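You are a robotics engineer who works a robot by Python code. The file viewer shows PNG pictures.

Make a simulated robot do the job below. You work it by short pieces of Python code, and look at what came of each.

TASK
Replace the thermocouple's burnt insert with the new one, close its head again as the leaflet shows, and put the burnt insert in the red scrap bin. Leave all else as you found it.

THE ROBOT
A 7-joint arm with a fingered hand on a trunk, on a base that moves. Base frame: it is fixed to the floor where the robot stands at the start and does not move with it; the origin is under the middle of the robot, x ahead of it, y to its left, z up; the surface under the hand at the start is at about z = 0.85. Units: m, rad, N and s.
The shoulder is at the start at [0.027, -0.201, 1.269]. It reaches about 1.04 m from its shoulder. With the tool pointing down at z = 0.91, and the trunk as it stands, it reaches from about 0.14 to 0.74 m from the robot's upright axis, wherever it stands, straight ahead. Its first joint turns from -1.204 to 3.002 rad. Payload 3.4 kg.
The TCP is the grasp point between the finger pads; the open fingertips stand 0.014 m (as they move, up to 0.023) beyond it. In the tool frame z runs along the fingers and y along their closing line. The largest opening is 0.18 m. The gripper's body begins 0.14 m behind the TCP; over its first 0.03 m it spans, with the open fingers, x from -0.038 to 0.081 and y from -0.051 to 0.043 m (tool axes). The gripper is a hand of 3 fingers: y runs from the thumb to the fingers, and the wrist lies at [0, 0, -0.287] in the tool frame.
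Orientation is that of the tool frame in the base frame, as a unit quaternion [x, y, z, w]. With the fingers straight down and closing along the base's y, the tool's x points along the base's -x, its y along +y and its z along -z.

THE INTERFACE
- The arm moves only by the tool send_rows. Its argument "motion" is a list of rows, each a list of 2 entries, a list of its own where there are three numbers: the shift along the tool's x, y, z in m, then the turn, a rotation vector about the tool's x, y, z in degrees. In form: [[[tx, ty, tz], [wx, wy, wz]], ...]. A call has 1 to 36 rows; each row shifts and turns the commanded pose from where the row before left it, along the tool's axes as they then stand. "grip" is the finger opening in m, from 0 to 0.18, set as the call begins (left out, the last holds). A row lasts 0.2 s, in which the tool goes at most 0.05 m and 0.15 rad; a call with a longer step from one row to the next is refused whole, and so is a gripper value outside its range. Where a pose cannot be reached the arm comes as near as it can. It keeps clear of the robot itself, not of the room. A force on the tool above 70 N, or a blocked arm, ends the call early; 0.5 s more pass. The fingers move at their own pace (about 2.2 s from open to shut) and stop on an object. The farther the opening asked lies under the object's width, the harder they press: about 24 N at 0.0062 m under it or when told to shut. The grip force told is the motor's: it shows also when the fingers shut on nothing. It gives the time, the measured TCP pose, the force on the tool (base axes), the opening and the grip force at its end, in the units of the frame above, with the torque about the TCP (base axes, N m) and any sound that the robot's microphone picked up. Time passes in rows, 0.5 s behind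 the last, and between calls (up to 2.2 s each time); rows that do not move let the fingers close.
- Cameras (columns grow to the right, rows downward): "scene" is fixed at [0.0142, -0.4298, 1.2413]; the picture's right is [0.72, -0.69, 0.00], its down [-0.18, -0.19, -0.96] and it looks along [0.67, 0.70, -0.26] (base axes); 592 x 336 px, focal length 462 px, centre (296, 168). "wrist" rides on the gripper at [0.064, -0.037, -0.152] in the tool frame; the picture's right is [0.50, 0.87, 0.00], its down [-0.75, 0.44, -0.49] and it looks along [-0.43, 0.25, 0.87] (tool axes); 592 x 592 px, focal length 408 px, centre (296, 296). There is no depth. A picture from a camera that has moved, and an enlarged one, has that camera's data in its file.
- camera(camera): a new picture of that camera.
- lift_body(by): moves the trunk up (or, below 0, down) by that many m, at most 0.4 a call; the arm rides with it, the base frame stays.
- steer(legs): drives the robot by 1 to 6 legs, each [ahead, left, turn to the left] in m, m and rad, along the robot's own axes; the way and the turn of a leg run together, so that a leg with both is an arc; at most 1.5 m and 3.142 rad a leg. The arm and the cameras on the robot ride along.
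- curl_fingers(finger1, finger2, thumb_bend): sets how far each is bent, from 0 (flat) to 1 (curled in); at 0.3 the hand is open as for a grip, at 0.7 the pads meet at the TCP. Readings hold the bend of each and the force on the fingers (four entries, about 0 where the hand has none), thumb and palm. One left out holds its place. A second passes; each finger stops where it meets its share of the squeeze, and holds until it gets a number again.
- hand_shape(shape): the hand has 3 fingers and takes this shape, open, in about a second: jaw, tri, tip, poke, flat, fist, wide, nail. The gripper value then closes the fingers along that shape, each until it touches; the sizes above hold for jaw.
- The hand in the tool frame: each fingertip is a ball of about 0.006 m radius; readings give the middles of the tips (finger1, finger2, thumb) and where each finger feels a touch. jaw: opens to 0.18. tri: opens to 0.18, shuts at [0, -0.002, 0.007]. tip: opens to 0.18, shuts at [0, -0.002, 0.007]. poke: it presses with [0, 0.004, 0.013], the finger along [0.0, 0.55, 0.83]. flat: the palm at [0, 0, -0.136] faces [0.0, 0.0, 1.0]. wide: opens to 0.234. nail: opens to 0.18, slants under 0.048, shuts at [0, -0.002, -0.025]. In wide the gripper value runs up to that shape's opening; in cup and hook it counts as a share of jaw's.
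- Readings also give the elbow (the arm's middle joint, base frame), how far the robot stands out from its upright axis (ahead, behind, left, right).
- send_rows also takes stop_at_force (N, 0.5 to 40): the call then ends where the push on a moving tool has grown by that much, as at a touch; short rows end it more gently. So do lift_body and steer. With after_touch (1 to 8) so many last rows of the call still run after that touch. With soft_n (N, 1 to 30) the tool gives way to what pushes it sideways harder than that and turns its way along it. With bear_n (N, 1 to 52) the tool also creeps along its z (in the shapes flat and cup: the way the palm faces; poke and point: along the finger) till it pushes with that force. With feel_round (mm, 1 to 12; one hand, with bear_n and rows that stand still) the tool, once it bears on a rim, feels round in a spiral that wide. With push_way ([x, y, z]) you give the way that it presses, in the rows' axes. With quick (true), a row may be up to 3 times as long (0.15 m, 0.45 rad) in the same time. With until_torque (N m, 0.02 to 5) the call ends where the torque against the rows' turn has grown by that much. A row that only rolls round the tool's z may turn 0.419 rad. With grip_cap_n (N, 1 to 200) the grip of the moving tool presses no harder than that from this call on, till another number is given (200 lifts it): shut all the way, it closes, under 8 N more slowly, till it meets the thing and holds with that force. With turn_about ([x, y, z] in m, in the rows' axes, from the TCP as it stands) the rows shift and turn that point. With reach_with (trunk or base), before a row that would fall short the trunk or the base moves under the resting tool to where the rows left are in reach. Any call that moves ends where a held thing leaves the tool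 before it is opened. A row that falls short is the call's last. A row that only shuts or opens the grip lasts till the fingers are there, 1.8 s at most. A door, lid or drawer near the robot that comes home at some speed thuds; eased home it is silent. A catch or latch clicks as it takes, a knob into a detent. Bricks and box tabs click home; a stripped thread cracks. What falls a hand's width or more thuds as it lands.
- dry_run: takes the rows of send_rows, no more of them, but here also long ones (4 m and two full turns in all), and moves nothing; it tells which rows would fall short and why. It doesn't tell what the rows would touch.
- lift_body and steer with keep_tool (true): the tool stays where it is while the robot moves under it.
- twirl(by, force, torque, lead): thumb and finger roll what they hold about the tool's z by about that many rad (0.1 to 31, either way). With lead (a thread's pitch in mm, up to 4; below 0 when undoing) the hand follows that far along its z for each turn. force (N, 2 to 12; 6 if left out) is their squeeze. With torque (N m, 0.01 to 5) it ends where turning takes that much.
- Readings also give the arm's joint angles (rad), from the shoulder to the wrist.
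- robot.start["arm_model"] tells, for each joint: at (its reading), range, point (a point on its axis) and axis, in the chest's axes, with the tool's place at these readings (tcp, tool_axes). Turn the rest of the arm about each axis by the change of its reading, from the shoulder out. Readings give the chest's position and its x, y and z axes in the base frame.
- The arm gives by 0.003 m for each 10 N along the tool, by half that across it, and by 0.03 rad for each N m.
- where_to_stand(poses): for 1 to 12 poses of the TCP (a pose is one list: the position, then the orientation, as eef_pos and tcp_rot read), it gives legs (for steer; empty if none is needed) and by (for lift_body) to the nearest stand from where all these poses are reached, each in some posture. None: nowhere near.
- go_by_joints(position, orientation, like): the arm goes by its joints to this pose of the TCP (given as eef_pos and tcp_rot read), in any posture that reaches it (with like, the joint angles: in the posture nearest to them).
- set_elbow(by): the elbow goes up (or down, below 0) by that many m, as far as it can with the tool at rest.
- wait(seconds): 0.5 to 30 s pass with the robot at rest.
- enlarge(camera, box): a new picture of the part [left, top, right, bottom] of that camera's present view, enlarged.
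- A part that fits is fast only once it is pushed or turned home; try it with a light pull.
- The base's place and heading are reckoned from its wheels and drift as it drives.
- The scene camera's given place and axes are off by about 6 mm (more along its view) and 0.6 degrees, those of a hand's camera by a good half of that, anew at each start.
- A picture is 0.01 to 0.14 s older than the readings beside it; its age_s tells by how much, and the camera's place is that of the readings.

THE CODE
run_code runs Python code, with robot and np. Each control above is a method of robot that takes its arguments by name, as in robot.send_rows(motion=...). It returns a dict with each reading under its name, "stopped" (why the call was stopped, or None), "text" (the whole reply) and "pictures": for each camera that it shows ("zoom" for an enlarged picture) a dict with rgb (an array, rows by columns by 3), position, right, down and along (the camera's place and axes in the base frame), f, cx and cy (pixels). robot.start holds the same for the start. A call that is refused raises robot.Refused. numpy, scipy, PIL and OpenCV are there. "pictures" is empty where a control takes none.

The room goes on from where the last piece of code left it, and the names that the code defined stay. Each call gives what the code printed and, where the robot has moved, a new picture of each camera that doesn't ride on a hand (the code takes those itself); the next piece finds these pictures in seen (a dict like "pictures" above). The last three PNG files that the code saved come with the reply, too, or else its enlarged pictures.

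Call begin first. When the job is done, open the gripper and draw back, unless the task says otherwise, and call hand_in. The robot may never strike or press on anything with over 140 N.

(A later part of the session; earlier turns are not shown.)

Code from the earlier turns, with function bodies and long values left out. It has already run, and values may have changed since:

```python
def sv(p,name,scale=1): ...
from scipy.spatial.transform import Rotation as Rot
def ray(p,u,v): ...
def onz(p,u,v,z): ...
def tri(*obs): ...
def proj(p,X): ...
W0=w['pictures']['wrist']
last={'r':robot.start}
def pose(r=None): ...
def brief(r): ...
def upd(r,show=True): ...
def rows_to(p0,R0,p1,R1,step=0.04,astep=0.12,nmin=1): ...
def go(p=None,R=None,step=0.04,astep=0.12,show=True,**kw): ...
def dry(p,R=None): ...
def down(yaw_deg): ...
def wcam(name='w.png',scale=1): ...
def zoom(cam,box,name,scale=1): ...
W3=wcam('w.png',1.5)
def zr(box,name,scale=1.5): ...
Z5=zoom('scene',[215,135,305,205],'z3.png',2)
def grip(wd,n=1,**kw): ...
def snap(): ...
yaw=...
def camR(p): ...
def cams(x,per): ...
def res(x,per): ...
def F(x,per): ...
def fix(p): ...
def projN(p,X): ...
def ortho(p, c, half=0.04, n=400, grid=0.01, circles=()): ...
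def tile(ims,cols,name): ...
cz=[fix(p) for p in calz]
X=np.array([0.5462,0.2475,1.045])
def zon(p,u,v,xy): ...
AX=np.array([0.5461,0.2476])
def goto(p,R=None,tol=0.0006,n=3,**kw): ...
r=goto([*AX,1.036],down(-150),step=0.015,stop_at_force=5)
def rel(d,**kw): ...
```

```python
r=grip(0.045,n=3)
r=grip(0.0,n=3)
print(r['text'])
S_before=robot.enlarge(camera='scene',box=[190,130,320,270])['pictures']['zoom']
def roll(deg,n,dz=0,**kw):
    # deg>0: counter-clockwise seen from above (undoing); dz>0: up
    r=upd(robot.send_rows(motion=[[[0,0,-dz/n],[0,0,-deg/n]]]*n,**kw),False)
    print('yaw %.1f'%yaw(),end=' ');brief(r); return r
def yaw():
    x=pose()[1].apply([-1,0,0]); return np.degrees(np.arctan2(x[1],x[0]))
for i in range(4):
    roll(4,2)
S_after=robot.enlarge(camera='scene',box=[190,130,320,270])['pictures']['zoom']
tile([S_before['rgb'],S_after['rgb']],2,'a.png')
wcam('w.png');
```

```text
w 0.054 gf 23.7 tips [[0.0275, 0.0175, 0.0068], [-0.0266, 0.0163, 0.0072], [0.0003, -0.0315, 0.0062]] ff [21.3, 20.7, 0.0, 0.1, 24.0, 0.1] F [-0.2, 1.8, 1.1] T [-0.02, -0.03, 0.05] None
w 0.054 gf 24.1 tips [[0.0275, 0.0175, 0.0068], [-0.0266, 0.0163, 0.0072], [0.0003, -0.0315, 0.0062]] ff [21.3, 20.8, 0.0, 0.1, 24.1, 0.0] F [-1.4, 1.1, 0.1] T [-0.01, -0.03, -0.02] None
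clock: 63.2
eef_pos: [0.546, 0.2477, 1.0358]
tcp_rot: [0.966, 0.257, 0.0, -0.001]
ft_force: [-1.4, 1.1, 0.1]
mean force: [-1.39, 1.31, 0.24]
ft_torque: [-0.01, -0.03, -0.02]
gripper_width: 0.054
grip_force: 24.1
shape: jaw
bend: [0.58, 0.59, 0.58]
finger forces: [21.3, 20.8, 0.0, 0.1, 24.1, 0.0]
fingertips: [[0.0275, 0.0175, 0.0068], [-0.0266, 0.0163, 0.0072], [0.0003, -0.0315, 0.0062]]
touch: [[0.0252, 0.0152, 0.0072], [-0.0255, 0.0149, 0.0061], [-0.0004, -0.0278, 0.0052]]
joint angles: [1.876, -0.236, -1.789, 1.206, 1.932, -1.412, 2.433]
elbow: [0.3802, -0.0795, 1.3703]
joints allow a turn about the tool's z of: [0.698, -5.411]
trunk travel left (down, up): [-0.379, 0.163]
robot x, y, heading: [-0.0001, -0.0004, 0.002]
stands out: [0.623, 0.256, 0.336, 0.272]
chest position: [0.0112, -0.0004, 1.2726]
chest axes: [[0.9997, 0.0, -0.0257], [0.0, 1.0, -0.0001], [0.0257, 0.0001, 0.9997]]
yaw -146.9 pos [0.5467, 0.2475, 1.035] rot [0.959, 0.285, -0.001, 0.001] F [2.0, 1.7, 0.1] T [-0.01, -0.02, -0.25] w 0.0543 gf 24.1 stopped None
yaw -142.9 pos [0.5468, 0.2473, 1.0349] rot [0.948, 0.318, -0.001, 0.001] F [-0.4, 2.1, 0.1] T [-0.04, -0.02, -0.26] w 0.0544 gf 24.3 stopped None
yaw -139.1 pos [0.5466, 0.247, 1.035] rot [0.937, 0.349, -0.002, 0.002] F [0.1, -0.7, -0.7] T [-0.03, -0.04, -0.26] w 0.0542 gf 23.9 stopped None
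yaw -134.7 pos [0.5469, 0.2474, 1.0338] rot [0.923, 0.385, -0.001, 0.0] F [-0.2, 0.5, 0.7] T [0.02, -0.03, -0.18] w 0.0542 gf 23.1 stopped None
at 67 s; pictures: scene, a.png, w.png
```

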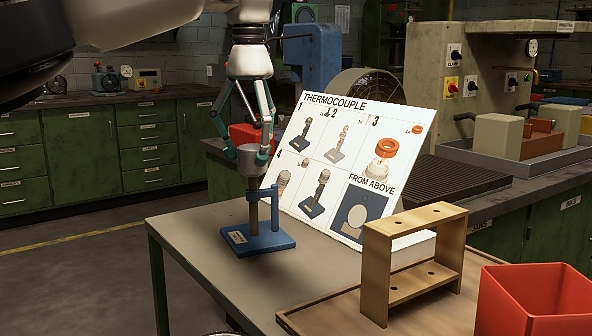

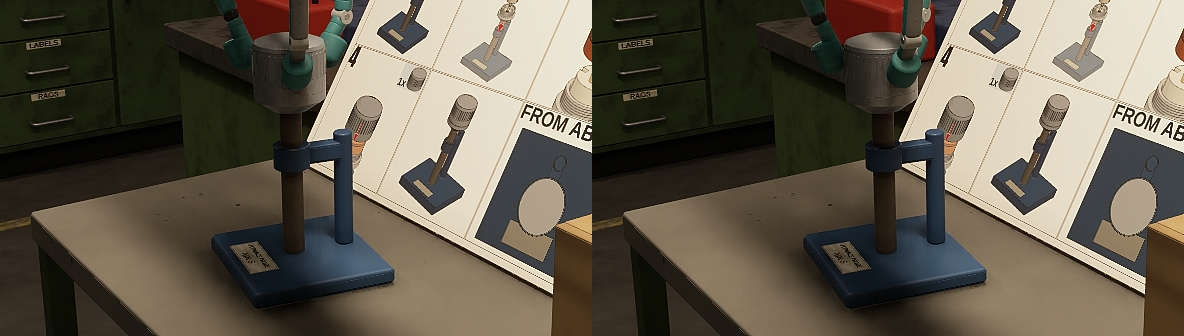

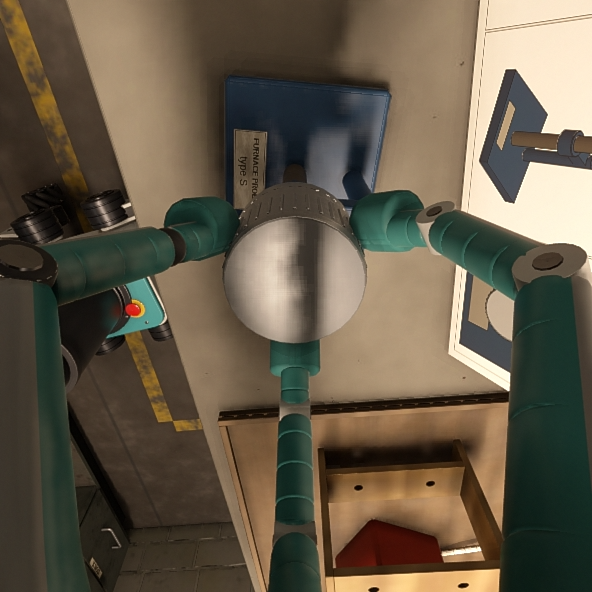

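```python
for i in range(6):
    r=roll(45,5,dz=0.0003)
    if r['stopped'] or np.linalg.norm(r['ft_force'])>10: break
print(r['joint angles'],r['fingertips'])
zoom('scene',[215,135,305,205],'z1.png',2);
```

```text
yaw -89.4 pos [0.5478, 0.2469, 1.0349] rot [0.703, 0.711, -0.001, 0.0] F [-1.3, 0.4, -0.5] T [0.04, -0.01, -0.01] w 0.0542 gf 24.3 stopped None
yaw -44.4 pos [0.5482, 0.2465, 1.0352] rot [0.378, 0.926, 0.0, -0.002] F [0.3, 0.3, 0.6] T [-0.05, -0.02, -0.06] w 0.0547 gf 23.2 stopped None
yaw 0.5 pos [0.5468, 0.2471, 1.0358] rot [-0.004, 1.0, -0.001, -0.001] F [3.8, 1.2, -0.2] T [0.03, -0.04, -0.02] w 0.0547 gf 23.9 stopped None
yaw 45.6 pos [0.5467, 0.2476, 1.0362] rot [-0.388, 0.922, 0.0, -0.001] F [1.6, 2.3, -1.1] T [0.0, -0.04, -0.02] w 0.0547 gf 23.6 stopped None
yaw 90.6 pos [0.5463, 0.2494, 1.0363] rot [0.711, -0.703, -0.002, 0.001] F [2.4, 2.2, -1.1] T [0.04, -0.05, -0.02] w 0.0547 gf 24.0 stopped None
yaw 135.7 pos [0.5461, 0.249, 1.0366] rot [0.926, -0.377, -0.001, 0.001] F [-1.5, 1.5, -1.3] T [0.06, 0.01, -0.04] w 0.0547 gf 24.0 stopped None
[1.714, -0.211, -1.527, 1.213, 1.669, -1.63, -2.508] [[0.0286, 0.016, 0.0063], [-0.0263, 0.0154, 0.0059], [-0.0005, -0.0318, 0.0055]]
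at 75 s; pictures: scene, z1.png
```

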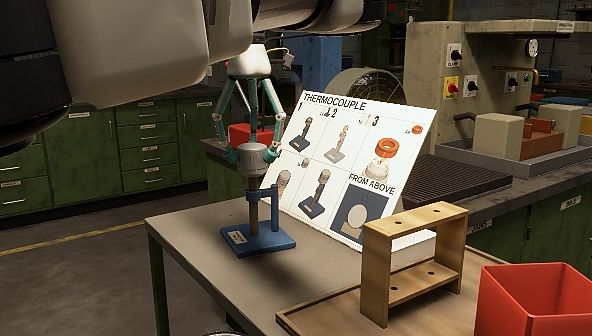

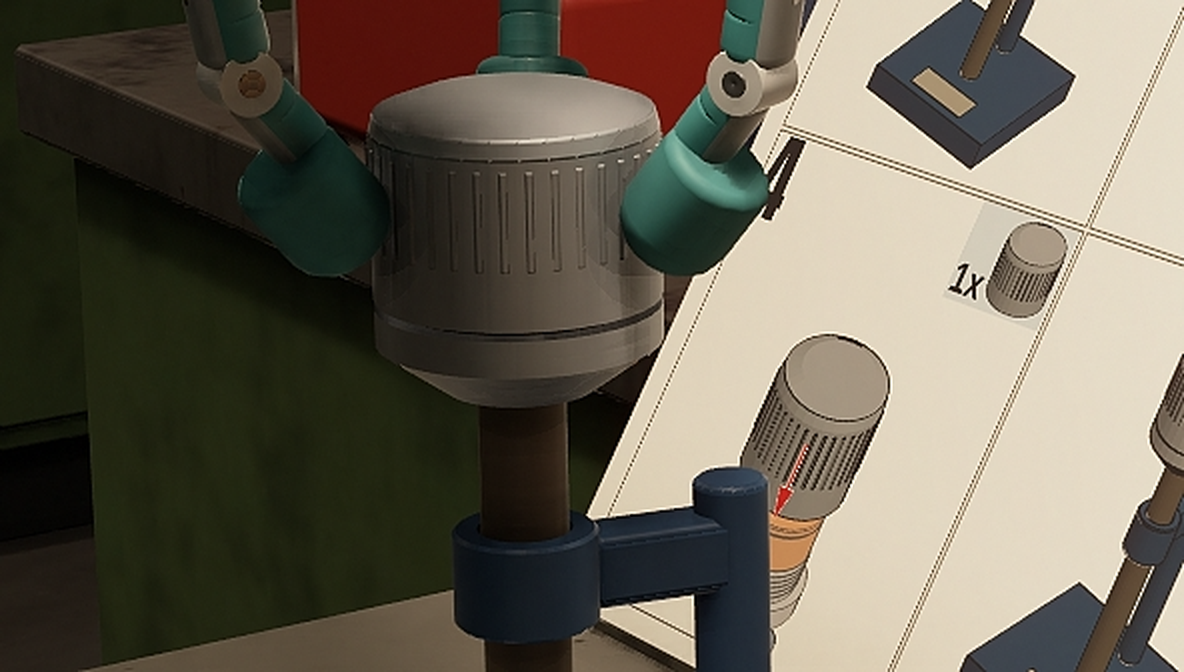

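```python
total=286
def gotod(p,R=None,tol=0.0008,n=3,gain=0.6,show=True,**kw):
    R=pose()[1] if R is None else R; p=np.array(p,float)
    r=go(p,R,show=False,**kw)
    for i in range(n):
        if r['stopped']: break
        p0,R0=pose(); rv=(R0.inv()*R).as_rotvec()
        if np.linalg.norm(p0-p)<tol and np.linalg.norm(rv)<0.005: break
        r=go(p0+gain*(p-p0),R0*Rot.from_rotvec(rv*gain),show=False,**kw)
    if show: brief(r)
    return r
def regrip(toyaw,z):
    grip(0.075)
    d=toyaw-yaw()
    roll(d,int(np.ceil(abs(d)/22)))
    gotod([*AX,z],down(toyaw))
    grip(0.0,n=2)
regrip(-150,1.0375)
for i in range(5):
    r=roll(60,5,dz=0.002/6+0.0002); total+=60
    if r['stopped'] or np.linalg.norm(r['ft_force'])>10: break
print(total)
zoom('scene',[215,135,305,205],'z1.png',2);
```

```text
w 0.0747 gf 0.1 tips [[0.0377, 0.0205, 0.0064], [-0.0379, 0.0226, 0.0066], [0.0, -0.0441, 0.0062]] ff [0.0, 0.0, 0.0, 0.0, 0.0, 0.0] F [-0.2, 0.5, 0.0] T [0.01, -0.02, 0.0] None
yaw -150.2 pos [0.5463, 0.2451, 1.0368] rot [0.966, 0.257, -0.003, 0.001] F [0.4, -0.3, 0.1] T [0.01, 0.0, 0.02] w 0.0751 gf 0.1 stopped None
pos [0.5465, 0.2465, 1.0362] rot [0.966, 0.259, 0.002, 0.0] F [-0.2, 0.1, -0.1] T [0.01, 0.03, 0.0] w 0.0751 gf 0.1 stopped None
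w 0.0537 gf 24.3 tips [[0.0289, 0.0169, 0.0074], [-0.027, 0.016, 0.0077], [-0.0001, -0.0309, 0.0059]] ff [21.8, 21.3, 0.1, 0.0, 24.0, 0.0] F [-1.1, 0.8, -0.6] T [-0.06, -0.07, 0.01] None
yaw -90.2 pos [0.5466, 0.2463, 1.0368] rot [0.708, 0.706, 0.001, 0.002] F [-1.8, -1.4, -0.2] T [0.02, -0.08, -0.05] w 0.0537 gf 24.2 stopped None
yaw -30.0 pos [0.547, 0.2471, 1.0368] rot [0.259, 0.966, 0.001, 0.0] F [1.4, -1.4, -0.7] T [0.07, -0.05, -0.02] w 0.0537 gf 23.4 stopped None
yaw 29.9 pos [0.5475, 0.2469, 1.0381] rot [-0.258, 0.966, 0.001, -0.002] F [3.1, -0.9, 0.3] T [0.07, -0.02, -0.01] w 0.0535 gf 24.4 stopped None
yaw 90.0 pos [0.5473, 0.2487, 1.0383] rot [-0.707, 0.707, 0.0, 0.0] F [2.4, 0.4, -1.0] T [-0.02, 0.05, -0.03] w 0.0536 gf 23.4 stopped None
yaw 150.1 pos [0.5464, 0.2485, 1.0382] rot [0.966, -0.258, -0.003, 0.001] F [0.7, 2.9, 0.7] T [-0.02, -0.04, -0.04] w 0.0535 gf 23.7 stopped None
586
at 91 s; pictures: scene, z1.png
```

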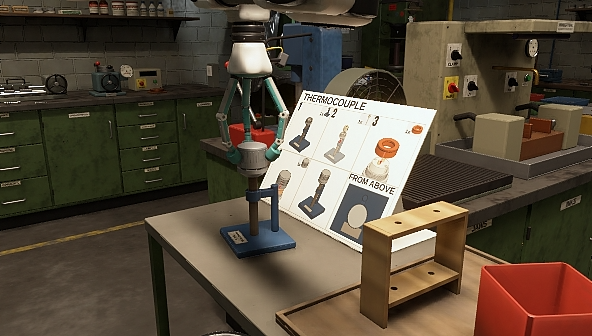

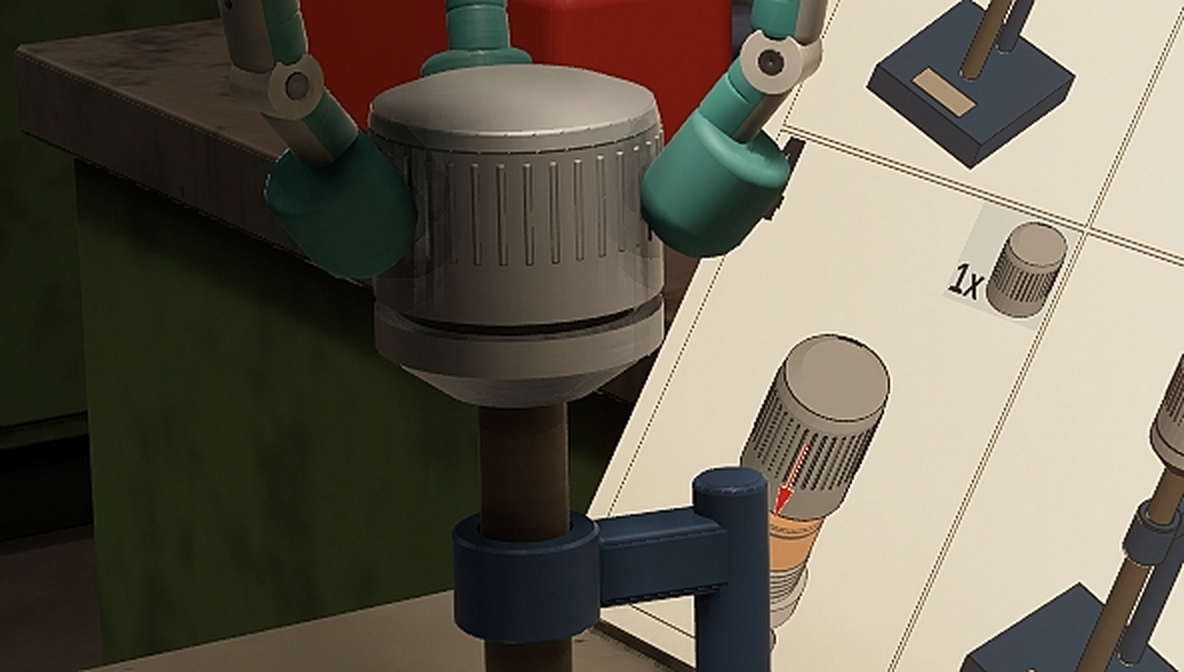

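```python
def pulltest(d=0.004):
    z0=pose()[0][2]
    r=upd(robot.send_rows(motion=[[[0,0,-0.001],[0,0,0]]]*int(d*1000)+[[[0,0,0],[0,0,0]]]*2,stop_at_force=5))
    print('rise',pose()[0][2]-z0,r.get('mean force')); return r
r=pulltest()
zoom('scene',[215,135,305,205],'z1.png',2);
```

```text
pos [0.5464, 0.2484, 1.0383] rot [0.967, -0.256, -0.003, 0.003] F [0.1, 3.5, -1.3] T [-0.04, -0.04, -0.03] w 0.0537 gf 23.8 stopped stopped in row 5: the force on the tool changed by as much as was asked; the commanded pose now lies on the row's line, as far along as the tool got
rise 9.999999999998899e-05 None
at 93 s; pictures: scene, z1.png
```

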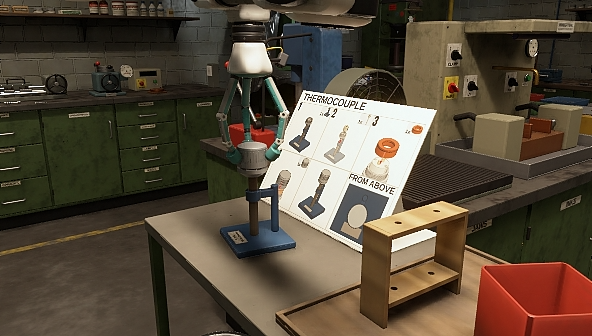

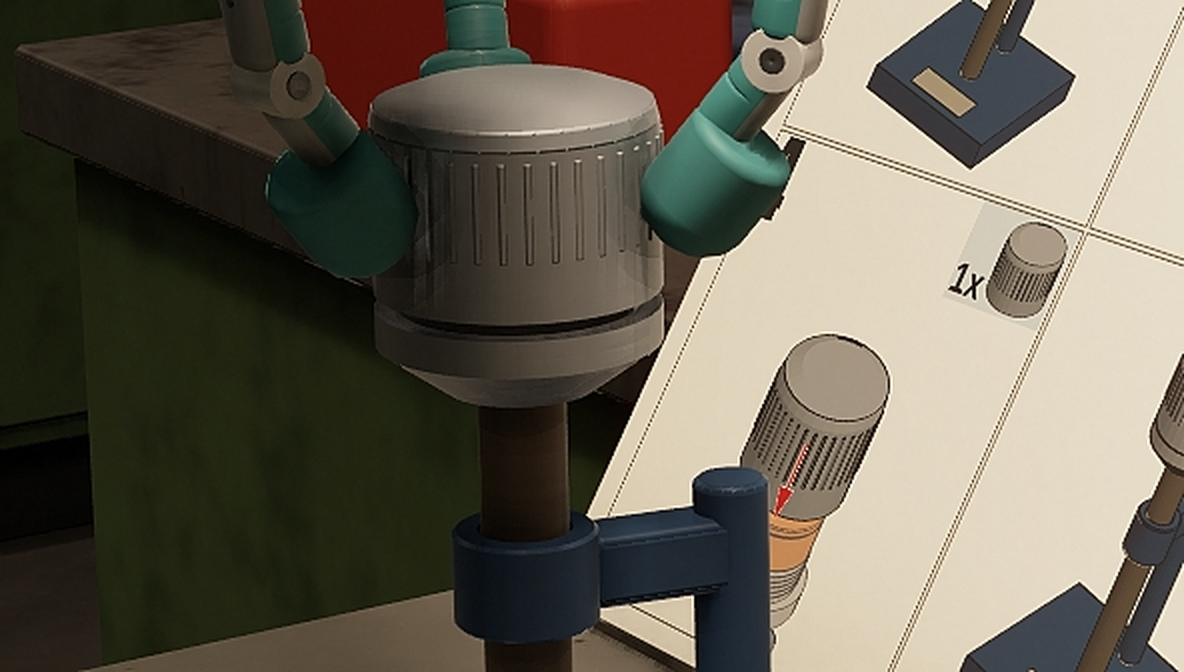

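```python
regrip(-150,1.039)
free=False
for i in range(5):
    r=roll(60,5,dz=0.002/6); total+=60
    if r['stopped'] or np.linalg.norm(r['ft_force'])>10: break
    r=pulltest()
    if not r['stopped']: free=True;break
print(total,free)
zoom('scene',[215,135,305,205],'z1.png',2);
```

```text
w 0.0751 gf 0.1 tips [[0.0367, 0.0223, 0.0066], [-0.0379, 0.0218, 0.0065], [0.0, -0.0443, 0.0075]] ff [0.0, 0.0, 0.0, 0.0, 0.1, 0.0] F [0.1, -0.1, -0.1] T [0.0, -0.02, -0.01] None
yaw -150.1 pos [0.5462, 0.2474, 1.0388] rot [0.966, 0.258, -0.004, 0.001] F [-0.1, 0.2, -0.3] T [0.0, 0.0, 0.02] w 0.0743 gf 0.0 stopped None
pos [0.5463, 0.2489, 1.0379] rot [0.966, 0.259, 0.0, 0.001] F [0.6, -0.2, -0.5] T [0.02, -0.01, 0.04] w 0.0743 gf 0.0 stopped None
w 0.0539 gf 24.1 tips [[0.0285, 0.0175, 0.0064], [-0.029, 0.0176, 0.0069], [-0.0004, -0.0298, 0.0058]] ff [21.6, 21.4, 0.1, 0.0, 23.2, 0.0] F [-1.5, 1.4, -0.3] T [-0.02, -0.03, 0.01] None
yaw -89.8 pos [0.5451, 0.2474, 1.0378] rot [0.706, 0.708, 0.002, 0.001] F [-3.8, -0.3, -1.4] T [0.04, -0.01, -0.02] w 0.0541 gf 23.9 stopped None
pos [0.545, 0.2471, 1.0377] rot [0.705, 0.709, 0.002, 0.001] F [-2.2, 0.3, -0.6] T [0.06, -0.05, 0.02] w 0.0541 gf 24.4 stopped stopped in row 6: the force on the tool changed by as much as was asked; the commanded pose now lies on the row's line, as far along as the tool got
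rise -9.999999999998899e-05 [-5.8, -1.48, -3.28]
yaw -29.5 pos [0.5465, 0.246, 1.0382] rot [0.255, 0.967, 0.0, -0.001] F [-0.1, -2.7, 1.2] T [0.07, -0.05, -0.05] w 0.0541 gf 23.2 stopped None
pos [0.5466, 0.2459, 1.0381] rot [0.256, 0.967, 0.0, -0.001] F [2.2, -1.0, 0.1] T [0.08, -0.06, -0.08] w 0.0539 gf 23.6 stopped stopped in row 5: the force on the tool changed by as much as was asked; the commanded pose now lies on the row's line, as far along as the tool got
rise -9.999999999998899e-05 None
yaw 30.1 pos [0.5478, 0.2453, 1.0386] rot [-0.26, 0.966, 0.003, -0.001] F [3.3, -1.1, -1.0] T [-0.02, -0.02, -0.02] w 0.0539 gf 23.9 stopped None
pos [0.5478, 0.2453, 1.0385] rot [-0.26, 0.966, 0.003, -0.001] F [1.7, -1.0, -0.2] T [-0.01, -0.01, -0.03] w 0.0539 gf 23.7 stopped stopped in row 5: the force on the tool changed by as much as was asked; the commanded pose now lies on the row's line, as far along as the tool got
rise -9.999999999998899e-05 None
yaw 89.8 pos [0.5494, 0.2472, 1.0396] rot [-0.706, 0.708, 0.003, 0.001] F [5.6, 1.3, -0.2] T [-0.02, -0.02, -0.04] w 0.0542 gf 24.4 stopped None
pos [0.5498, 0.2474, 1.0398] rot [-0.706, 0.708, 0.004, -0.001] F [2.3, 1.5, -1.4] T [0.01, 0.0, -0.03] w 0.0541 gf 24.0 stopped stopped in row 5: the force on the tool changed by as much as was asked; the commanded pose now lies on the row's line, as far along as the tool got
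rise 0.00019999999999997797 None
yaw 149.7 pos [0.5479, 0.2482, 1.0395] rot [0.965, -0.261, -0.004, -0.001] F [1.2, 1.6, -1.7] T [-0.07, -0.02, -0.02] w 0.0541 gf 24.1 stopped None
pos [0.5477, 0.2478, 1.0398] rot [0.965, -0.261, -0.004, -0.001] F [1.4, 2.6, -6.4] T [0.02, -0.05, -0.04] w 0.0538 gf 24.0 stopped None
rise 0.00029999999999996696 [2.53, 2.42, -5.31]
886 True
at 117 s; pictures: scene, z1.png
```

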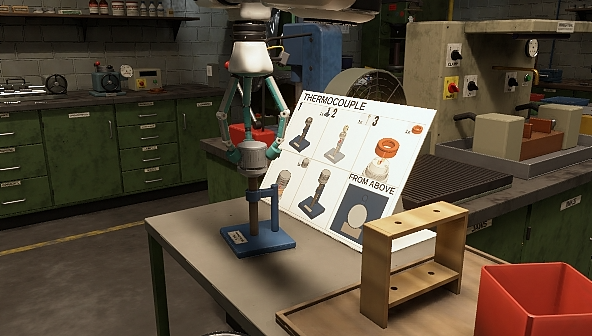

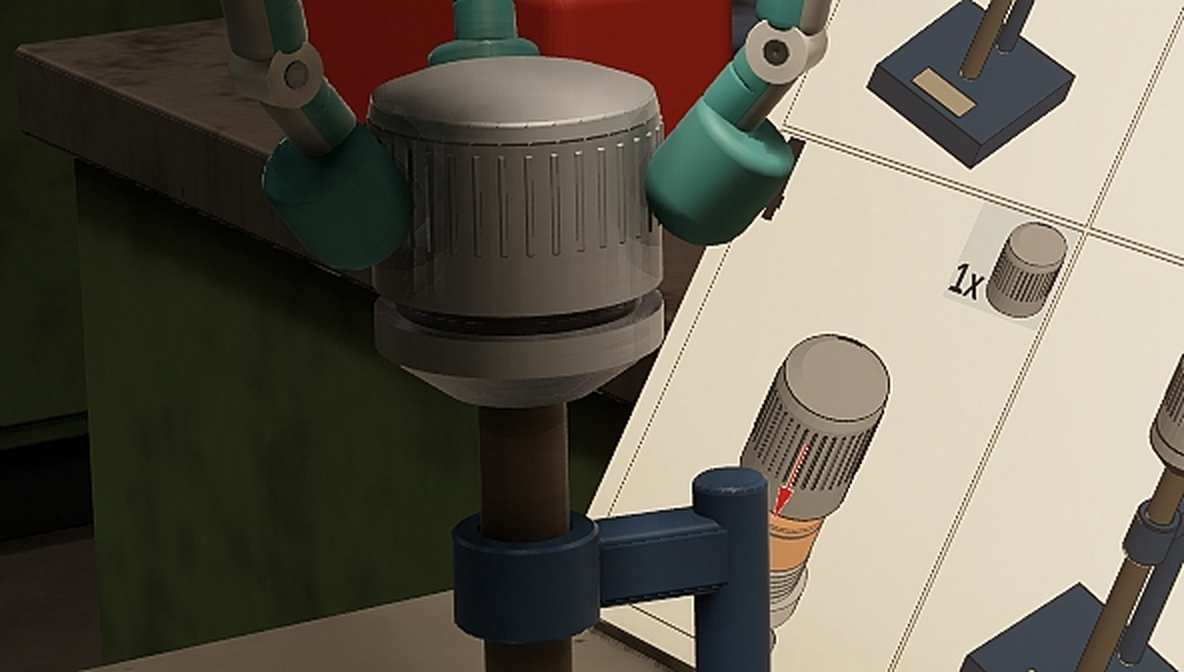

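```python
rel([0,0,-0.0035])
regrip(-150,1.041)
free=False
for i in range(5):
    r=roll(60,5,dz=0.002/6); total+=60
    if r['stopped'] or np.linalg.norm(r['ft_force'])>12: break
    z0=pose()[0][2]; r=pulltest(0.005)
    if pose()[0][2]-z0>0.002: free=True;break
    if not r['stopped']: rel([0,0,-0.004])
print(total,free)
zoom('scene',[215,135,305,205],'z1.png',2);
```

```text
pos [0.5478, 0.2479, 1.0397] rot [0.965, -0.261, -0.004, -0.001] F [1.3, 2.4, -3.7] T [-0.03, 0.04, 0.06] w 0.0538 gf 23.7 stopped None
w 0.0752 gf 0.1 tips [[0.0382, 0.0222, 0.008], [-0.0383, 0.0229, 0.0075], [0.0008, -0.0443, 0.0072]] ff [0.0, 0.0, 0.0, 0.1, 0.0, 0.0] F [0.1, -0.7, 0.4] T [0.0, -0.02, 0.01] None
yaw -150.0 pos [0.5488, 0.2458, 1.0407] rot [0.966, 0.259, 0.0, -0.003] F [0.2, -0.3, -0.8] T [0.01, 0.04, -0.02] w 0.0749 gf 0.0 stopped None
pos [0.5464, 0.2469, 1.0417] rot [0.966, 0.26, 0.0, -0.001] F [-0.1, -0.2, -0.7] T [0.01, 0.03, 0.02] w 0.0749 gf 0.0 stopped None
w 0.0532 gf 24.4 tips [[0.029, 0.0179, 0.0066], [-0.0269, 0.0161, 0.0066], [-0.0005, -0.0306, 0.0053]] ff [22.9, 22.3, 0.0, 0.1, 25.1, 0.1] F [-1.5, 1.4, 0.2] T [-0.05, -0.04, 0.02] None
yaw -90.0 pos [0.5466, 0.2462, 1.0424] rot [0.707, 0.707, 0.0, 0.0] F [-1.7, -1.1, -0.1] T [0.04, -0.04, -0.04] w 0.0533 gf 23.5 stopped None
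pos [0.5464, 0.2461, 1.0423] rot [0.708, 0.707, 0.001, 0.0] F [-1.5, -0.5, 0.6] T [-0.02, -0.02, -0.01] w 0.0533 gf 24.4 stopped stopped in row 5: the force on the tool changed by as much as was asked; the commanded pose now lies on the row's line, as far along as the tool got
rise -9.999999999998899e-05 None
yaw -30.0 pos [0.5473, 0.2465, 1.0421] rot [0.259, 0.966, 0.002, -0.001] F [2.6, -0.9, -0.6] T [-0.01, -0.01, -0.01] w 0.0533 gf 23.7 stopped None
pos [0.5476, 0.2465, 1.0421] rot [0.26, 0.966, 0.002, 0.0] F [3.1, -0.6, -0.1] T [0.02, -0.02, -0.04] w 0.053 gf 24.4 stopped stopped in row 5: the force on the tool changed by as much as was asked; the commanded pose now lies on the row's line, as far along as the tool got
rise 0.0 None
yaw 29.9 pos [0.5483, 0.2492, 1.0428] rot [-0.258, 0.966, 0.003, 0.001] F [3.7, 1.2, -0.8] T [-0.04, 0.0, -0.06] w 0.053 gf 24.1 stopped None
pos [0.5482, 0.2493, 1.0428] rot [-0.258, 0.966, 0.002, 0.001] F [3.6, 0.9, -1.0] T [-0.06, -0.02, -0.05] w 0.053 gf 24.3 stopped stopped in row 5: the force on the tool changed by as much as was asked; the commanded pose now lies on the row's line, as far along as the tool got
rise 0.0 None
yaw 89.8 pos [0.5465, 0.2481, 1.0447] rot [-0.706, 0.708, 0.003, 0.002] F [2.7, 1.2, -1.1] T [0.04, -0.06, -0.01] w 0.0529 gf 24.0 stopped None
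pos [0.546, 0.2481, 1.0494] rot [-0.706, 0.708, 0.004, 0.002] F [0.8, 2.1, -0.4] T [-0.02, 0.02, 0.03] w 0.0536 gf 24.0 stopped None
rise 0.0047000000000001485 [1.6, 1.64, -0.88]
1126 True
at 139 s; pictures: scene, z1.png
```

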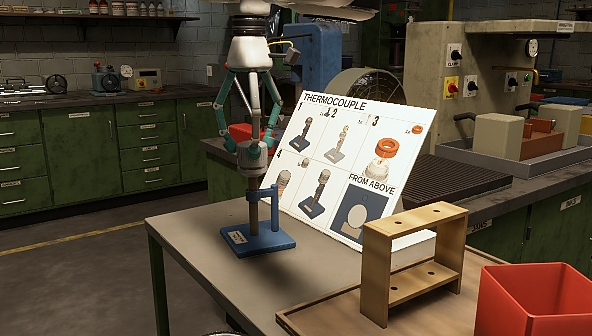

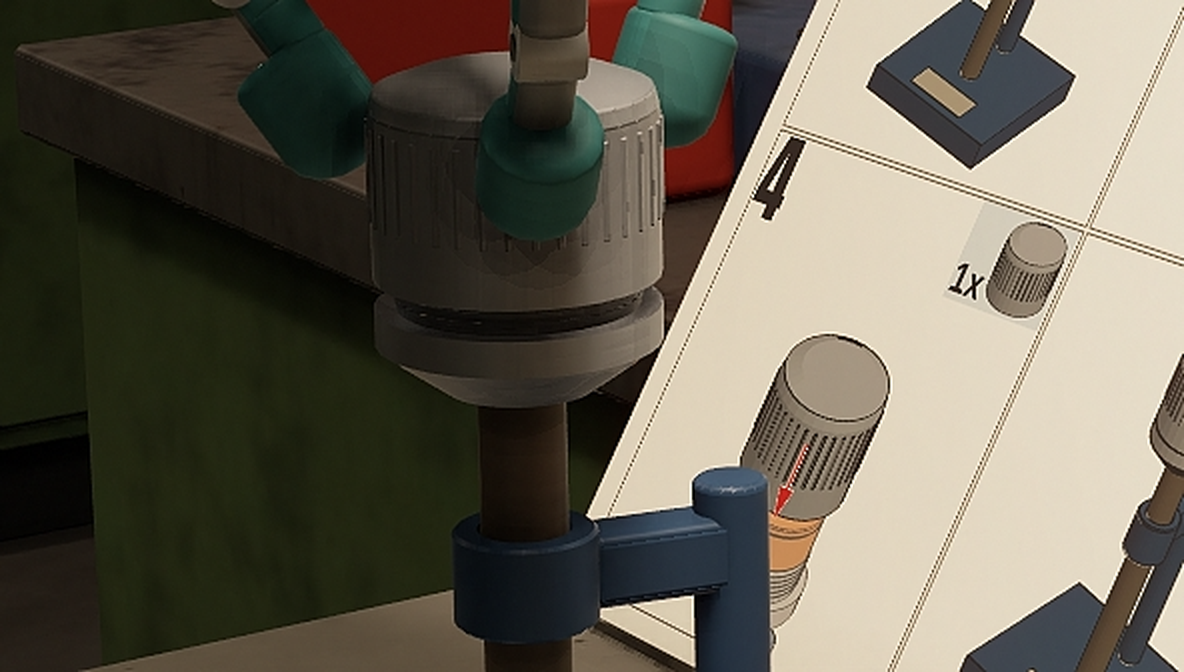

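```python
r=upd(robot.wait(seconds=1)); print(r['text'])
zoom('scene',[215,135,305,205],'z1.png',2);
wcam('w.png',1.5);
```

```text
pos [0.5451, 0.2476, 1.0485] rot [-0.706, 0.708, 0.003, 0.001] F [0.5, 1.8, -0.7] T [0.01, -0.01, 0.02] w 0.0535 gf 23.7 stopped None
clock: 140.0
eef_pos: [0.5451, 0.2476, 1.0485]
tcp_rot: [-0.706, 0.708, 0.003, 0.001]
ft_force: [0.5, 1.8, -0.7]
mean force: [1.21, 2.0, -0.82]
ft_torque: [0.01, -0.01, 0.02]
gripper_width: 0.0535
grip_force: 23.7
shape: jaw
bend: [0.59, 0.59, 0.58]
finger forces: [20.4, 24.7, 0.0, 0.1, 27.5, 0.1]
fingertips: [[0.0268, 0.0163, 0.0063], [-0.0273, 0.016, 0.0072], [-0.0001, -0.0328, 0.0069]]
touch: [[0.0239, 0.0148, 0.0051], [-0.0237, 0.0141, 0.0067], [-0.0001, -0.0308, 0.0066]]
joint angles: [1.52, -0.209, -1.485, 1.216, 1.485, -1.637, -1.721]
elbow: [0.392, -0.0902, 1.3143]
trunk travel left (down, up): [-0.439, 0.103]
robot x, y, heading: [-0.0001, -0.0004, 0.002]
stands out: [0.626, 0.256, 0.317, 0.271]
chest position: [0.0055, 0.0005, 1.333]
chest axes: [[1.0, 0.0, -0.0095], [0.0, 1.0, -0.0001], [0.0095, 0.0001, 1.0]]
at 140 s; pictures: scene, z1.png, w.png
```

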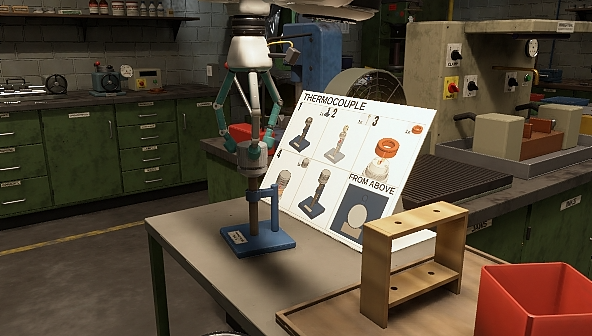

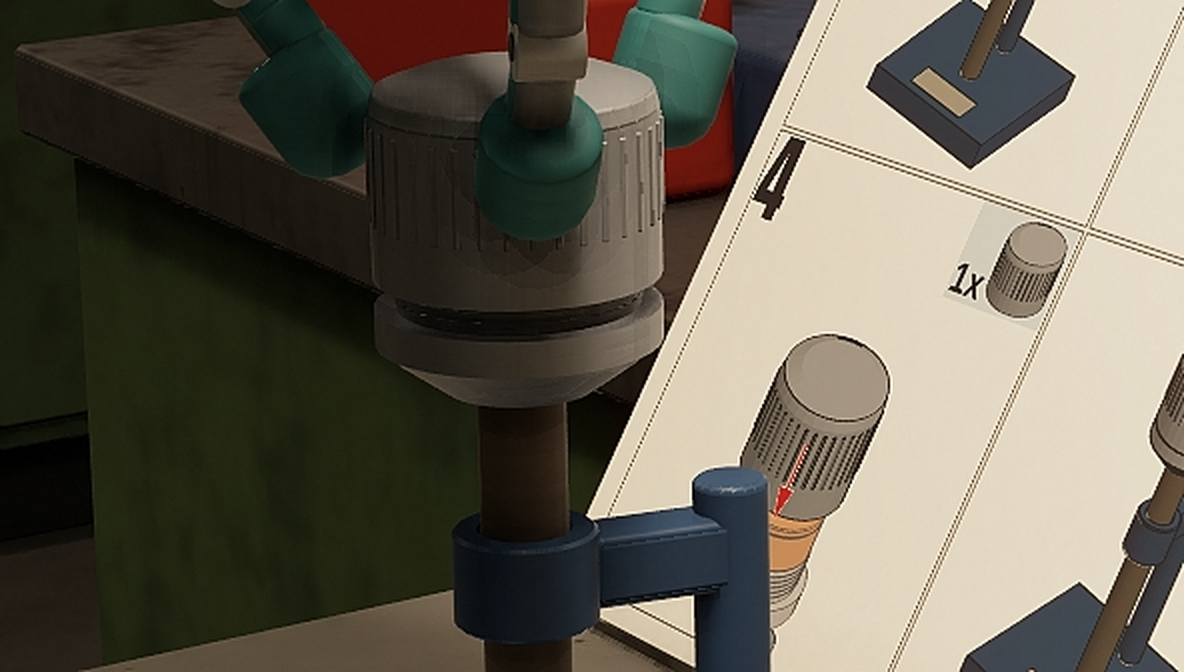

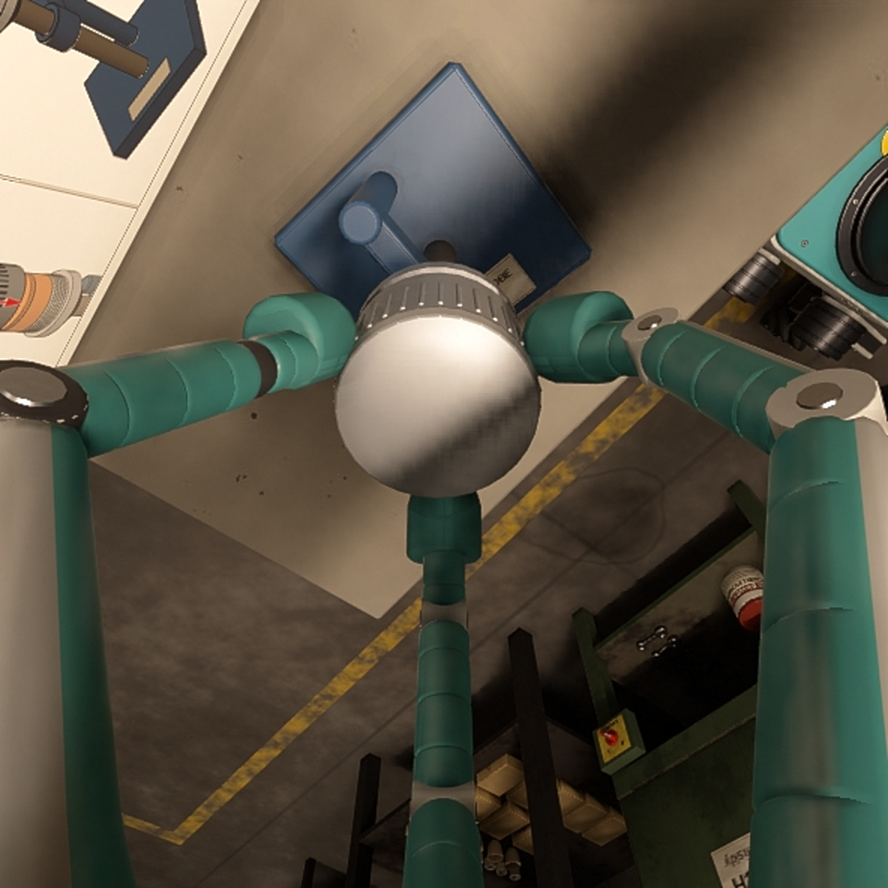

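```python
grip(0.075)
gotod([*AX,1.040],down(90))
print(last['r']['chest position'])
zoom('scene',[215,135,305,205],'z1.png',1);
grip(0.0,n=2)
z0=pose()[0][2]; r=pulltest(0.005); print(r['chest position'],r['finger forces'])
zoom('scene',[215,135,305,205],'z2.png',2);
```

```text
w 0.0752 gf 0.1 tips [[0.0368, 0.0221, 0.0069], [-0.0377, 0.0218, 0.007], [-0.0005, -0.0439, 0.0065]] ff [0.0, 0.0, 0.1, 0.0, 0.0, 0.1] F [-0.4, -0.5, -0.7] T [0.04, -0.01, 0.0] None
pos [0.5459, 0.2484, 1.0399] rot [-0.706, 0.708, -0.003, 0.001] F [0.5, 0.1, 0.0] T [0.01, -0.02, 0.0] w 0.0752 gf 0.0 stopped None
[0.0051, -0.0006, 1.3325]
w 0.0544 gf 23.8 tips [[0.0266, 0.0171, 0.006], [-0.0265, 0.0159, 0.0066], [-0.0007, -0.0322, 0.006]] ff [21.2, 20.8, 0.1, 0.1, 24.6, 0.0] F [1.8, 0.4, 0.1] T [0.02, 0.03, 0.0] None
pos [0.5454, 0.2493, 1.0391] rot [-0.706, 0.708, -0.003, 0.001] F [2.2, -1.1, -0.7] T [-0.01, 0.01, 0.0] w 0.0544 gf 23.8 stopped stopped in row 5: the force on the tool changed by as much as was asked; the commanded pose now lies on the row's line, as far along as the tool got
rise 9.999999999998899e-05 None
[0.0067, -0.0002, 1.3325] [22.0, 20.9, 0.0, 0.1, 24.6, 0.1]
at 147 s; pictures: scene, z1.png, z2.png
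```

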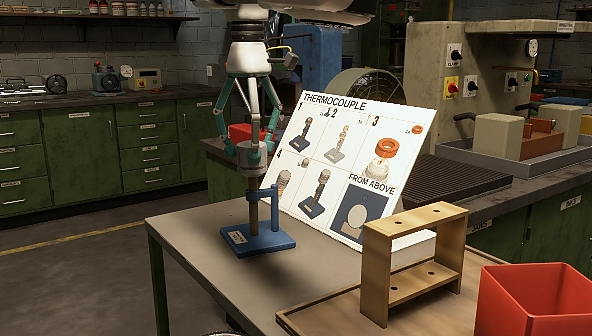

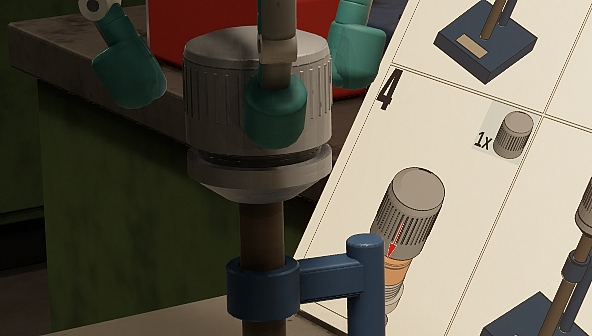

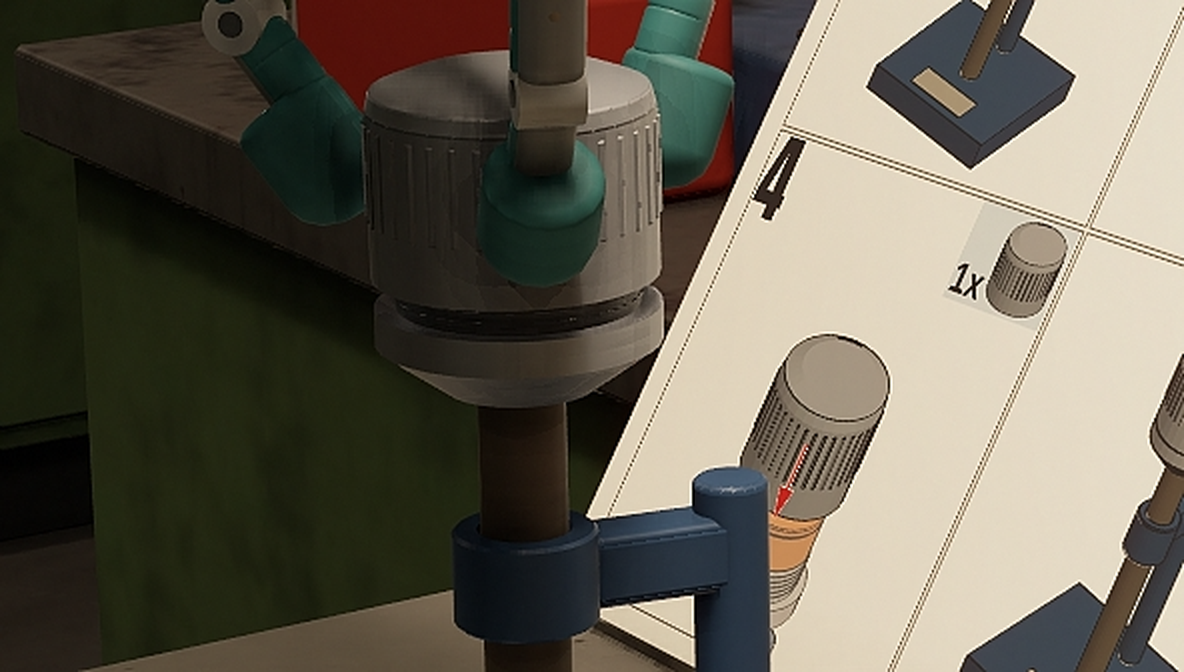

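```python
def brief(r):
    print('pos',r['eef_pos'],'rot',r['tcp_rot'],'F',r['ft_force'],'T',r['ft_torque'],'w',r['gripper_width'],'gf',r['grip_force'],'chest',r['chest position'][2],'STOP '+r['stopped'][:70] if r['stopped'] else '', [l for l in r['text'].split('\n') if 'sound' in l or 'heard' in l] or '')
r=roll(60,5,dz=0.002/6); total+=60
z0=pose()[0][2]; r=pulltest(0.005)
zoom('scene',[215,135,305,205],'z2.png',2);
```

```text
yaw 150.3 pos [0.5459, 0.2484, 1.0413] rot [0.967, -0.256, 0.001, -0.001] F [1.1, -0.8, -0.9] T [-0.02, -0.06, -0.01] w 0.0544 gf 24.0 chest 1.339  
pos [0.5446, 0.2493, 1.0457] rot [0.966, -0.258, 0.001, 0.0] F [0.0, -0.1, -1.4] T [-0.08, -0.01, 0.03] w 0.0541 gf 23.7 chest 1.339  
rise 0.0044000000000001815 [0.23, 0.0, -0.55]
at 150 s; pictures: scene, z2.png
```

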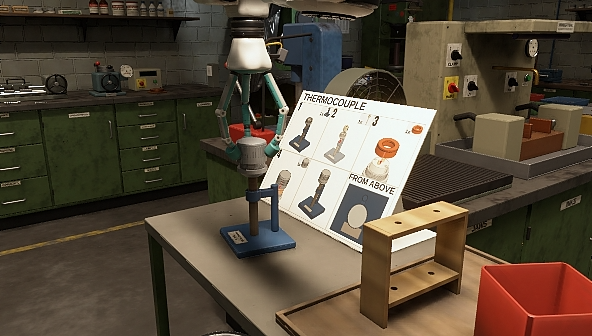

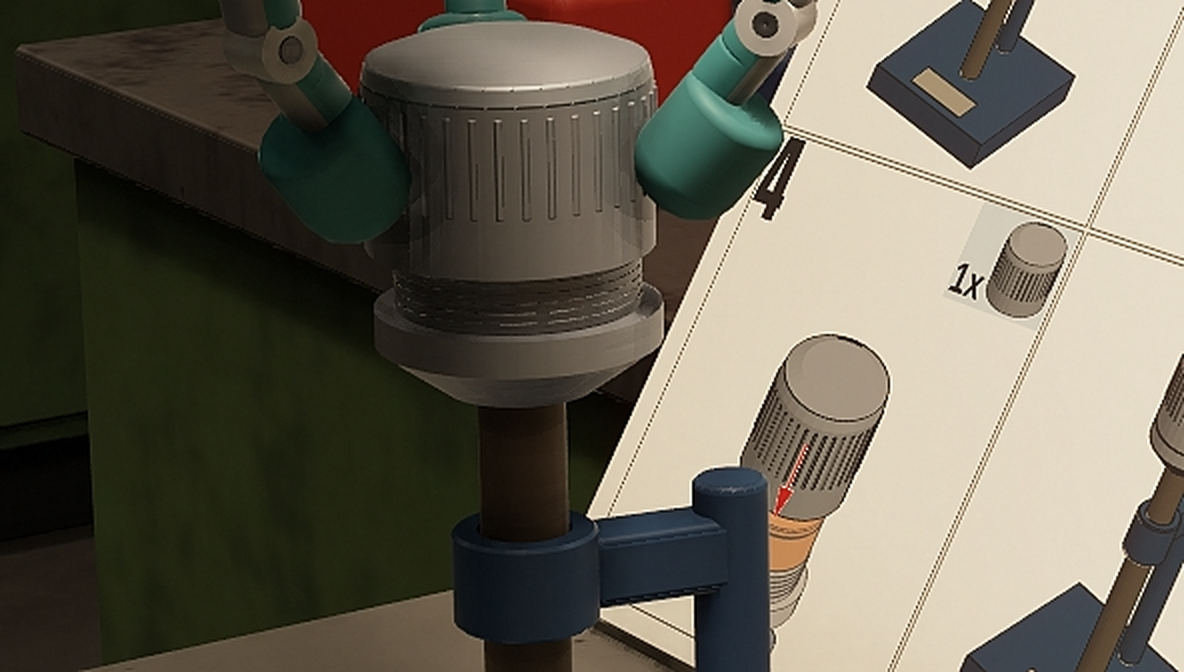

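```python
r=go([AX[0],AX[1],1.052],step=0.004,stop_at_force=5)
r=go([AX[0],AX[1],1.10],step=0.008,stop_at_force=5)
zoom('scene',[215,115,305,185],'z1.png',2);
tile([ortho(fix(p),[0.55,0.1,0.85],0.3,600,grid=0.05) for p in (W3,W0)],2,'a.png')
```

```text
pos [0.5468, 0.2462, 1.0533] rot [0.966, -0.258, 0.001, 0.0] F [-0.9, 0.1, -0.4] T [0.03, 0.0, 0.01] w 0.0541 gf 23.7 chest 1.339  
pos [0.548, 0.2493, 1.0995] rot [0.966, -0.258, 0.001, 0.0] F [-0.5, 0.1, -0.2] T [-0.03, 0.0, 0.04] w 0.054 gf 24.4 chest 1.339
at 154 s; pictures: scene, z1.png, a.png
```

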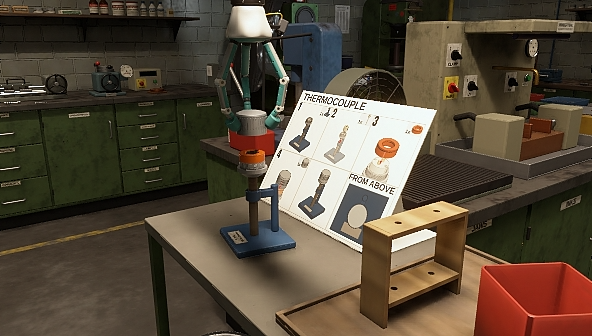

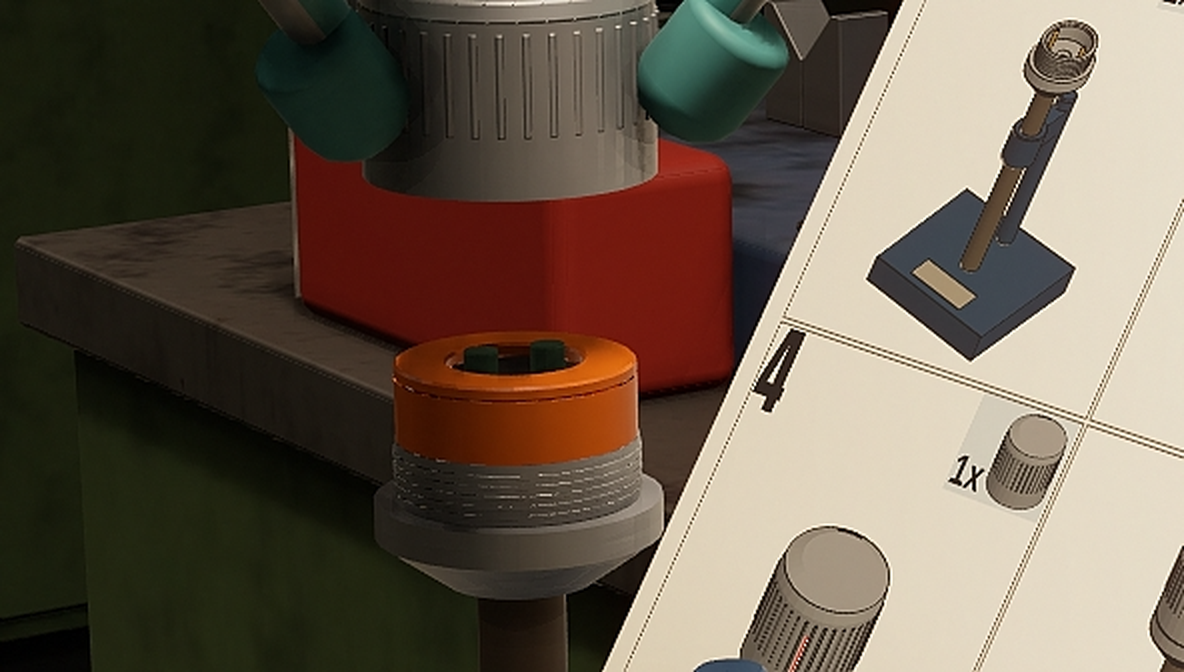

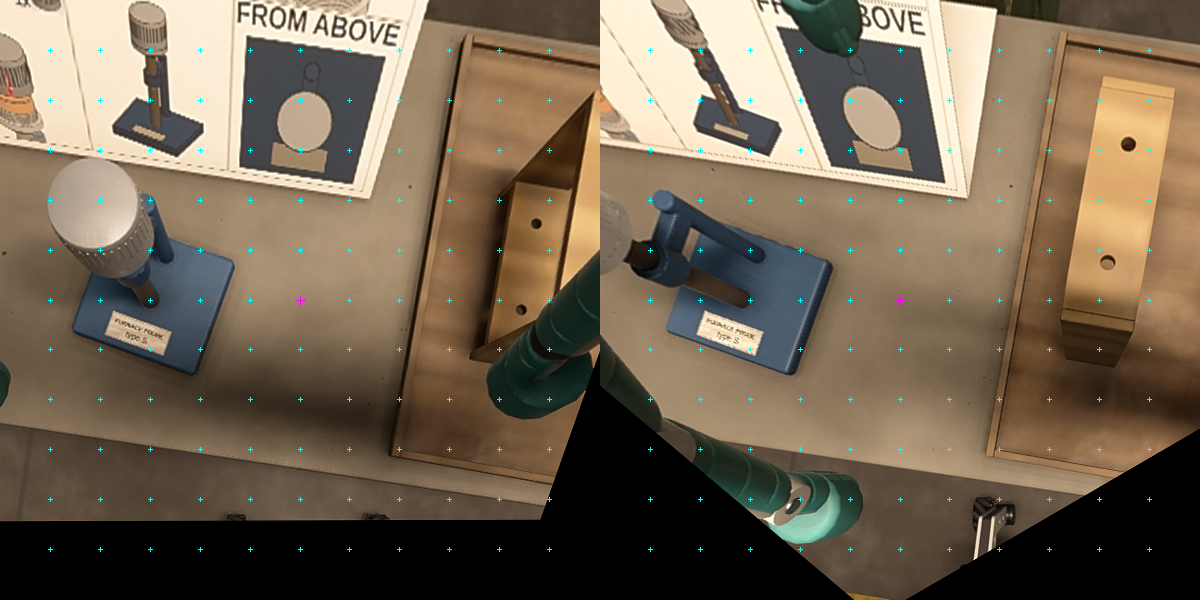

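```python
CAP=np.array([0.445,0.095])
r=go([*CAP,1.10],down(0),astep=0.14)
r=gotod([*CAP,0.90],down(0))
r=go([*CAP,0.865],step=0.003,stop_at_force=3)
zoom('scene',[220,200,380,336],'z1.png',2);
```

```text
pos [0.4446, 0.0921, 1.0997] rot [0.0, 1.0, -0.002, -0.001] F [0.7, -0.9, -0.7] T [0.02, 0.0, 0.0] w 0.054 gf 23.7 chest 1.3276  
pos [0.4435, 0.0962, 0.9001] rot [0.0, 1.0, 0.002, 0.001] F [0.3, 0.2, -0.8] T [-0.02, 0.02, 0.02] w 0.0543 gf 24.4 chest 1.3211  
pos [0.4461, 0.0954, 0.8756] rot [0.0, 1.0, 0.001, 0.001] F [-0.5, 0.1, 0.6] T [-0.02, -0.01, -0.01] w 0.055 gf 24.2 chest 1.3211 STOP stopped in row 11: the force on the tool changed by as much as was ask
at 164 s; pictures: scene, z1.png
```

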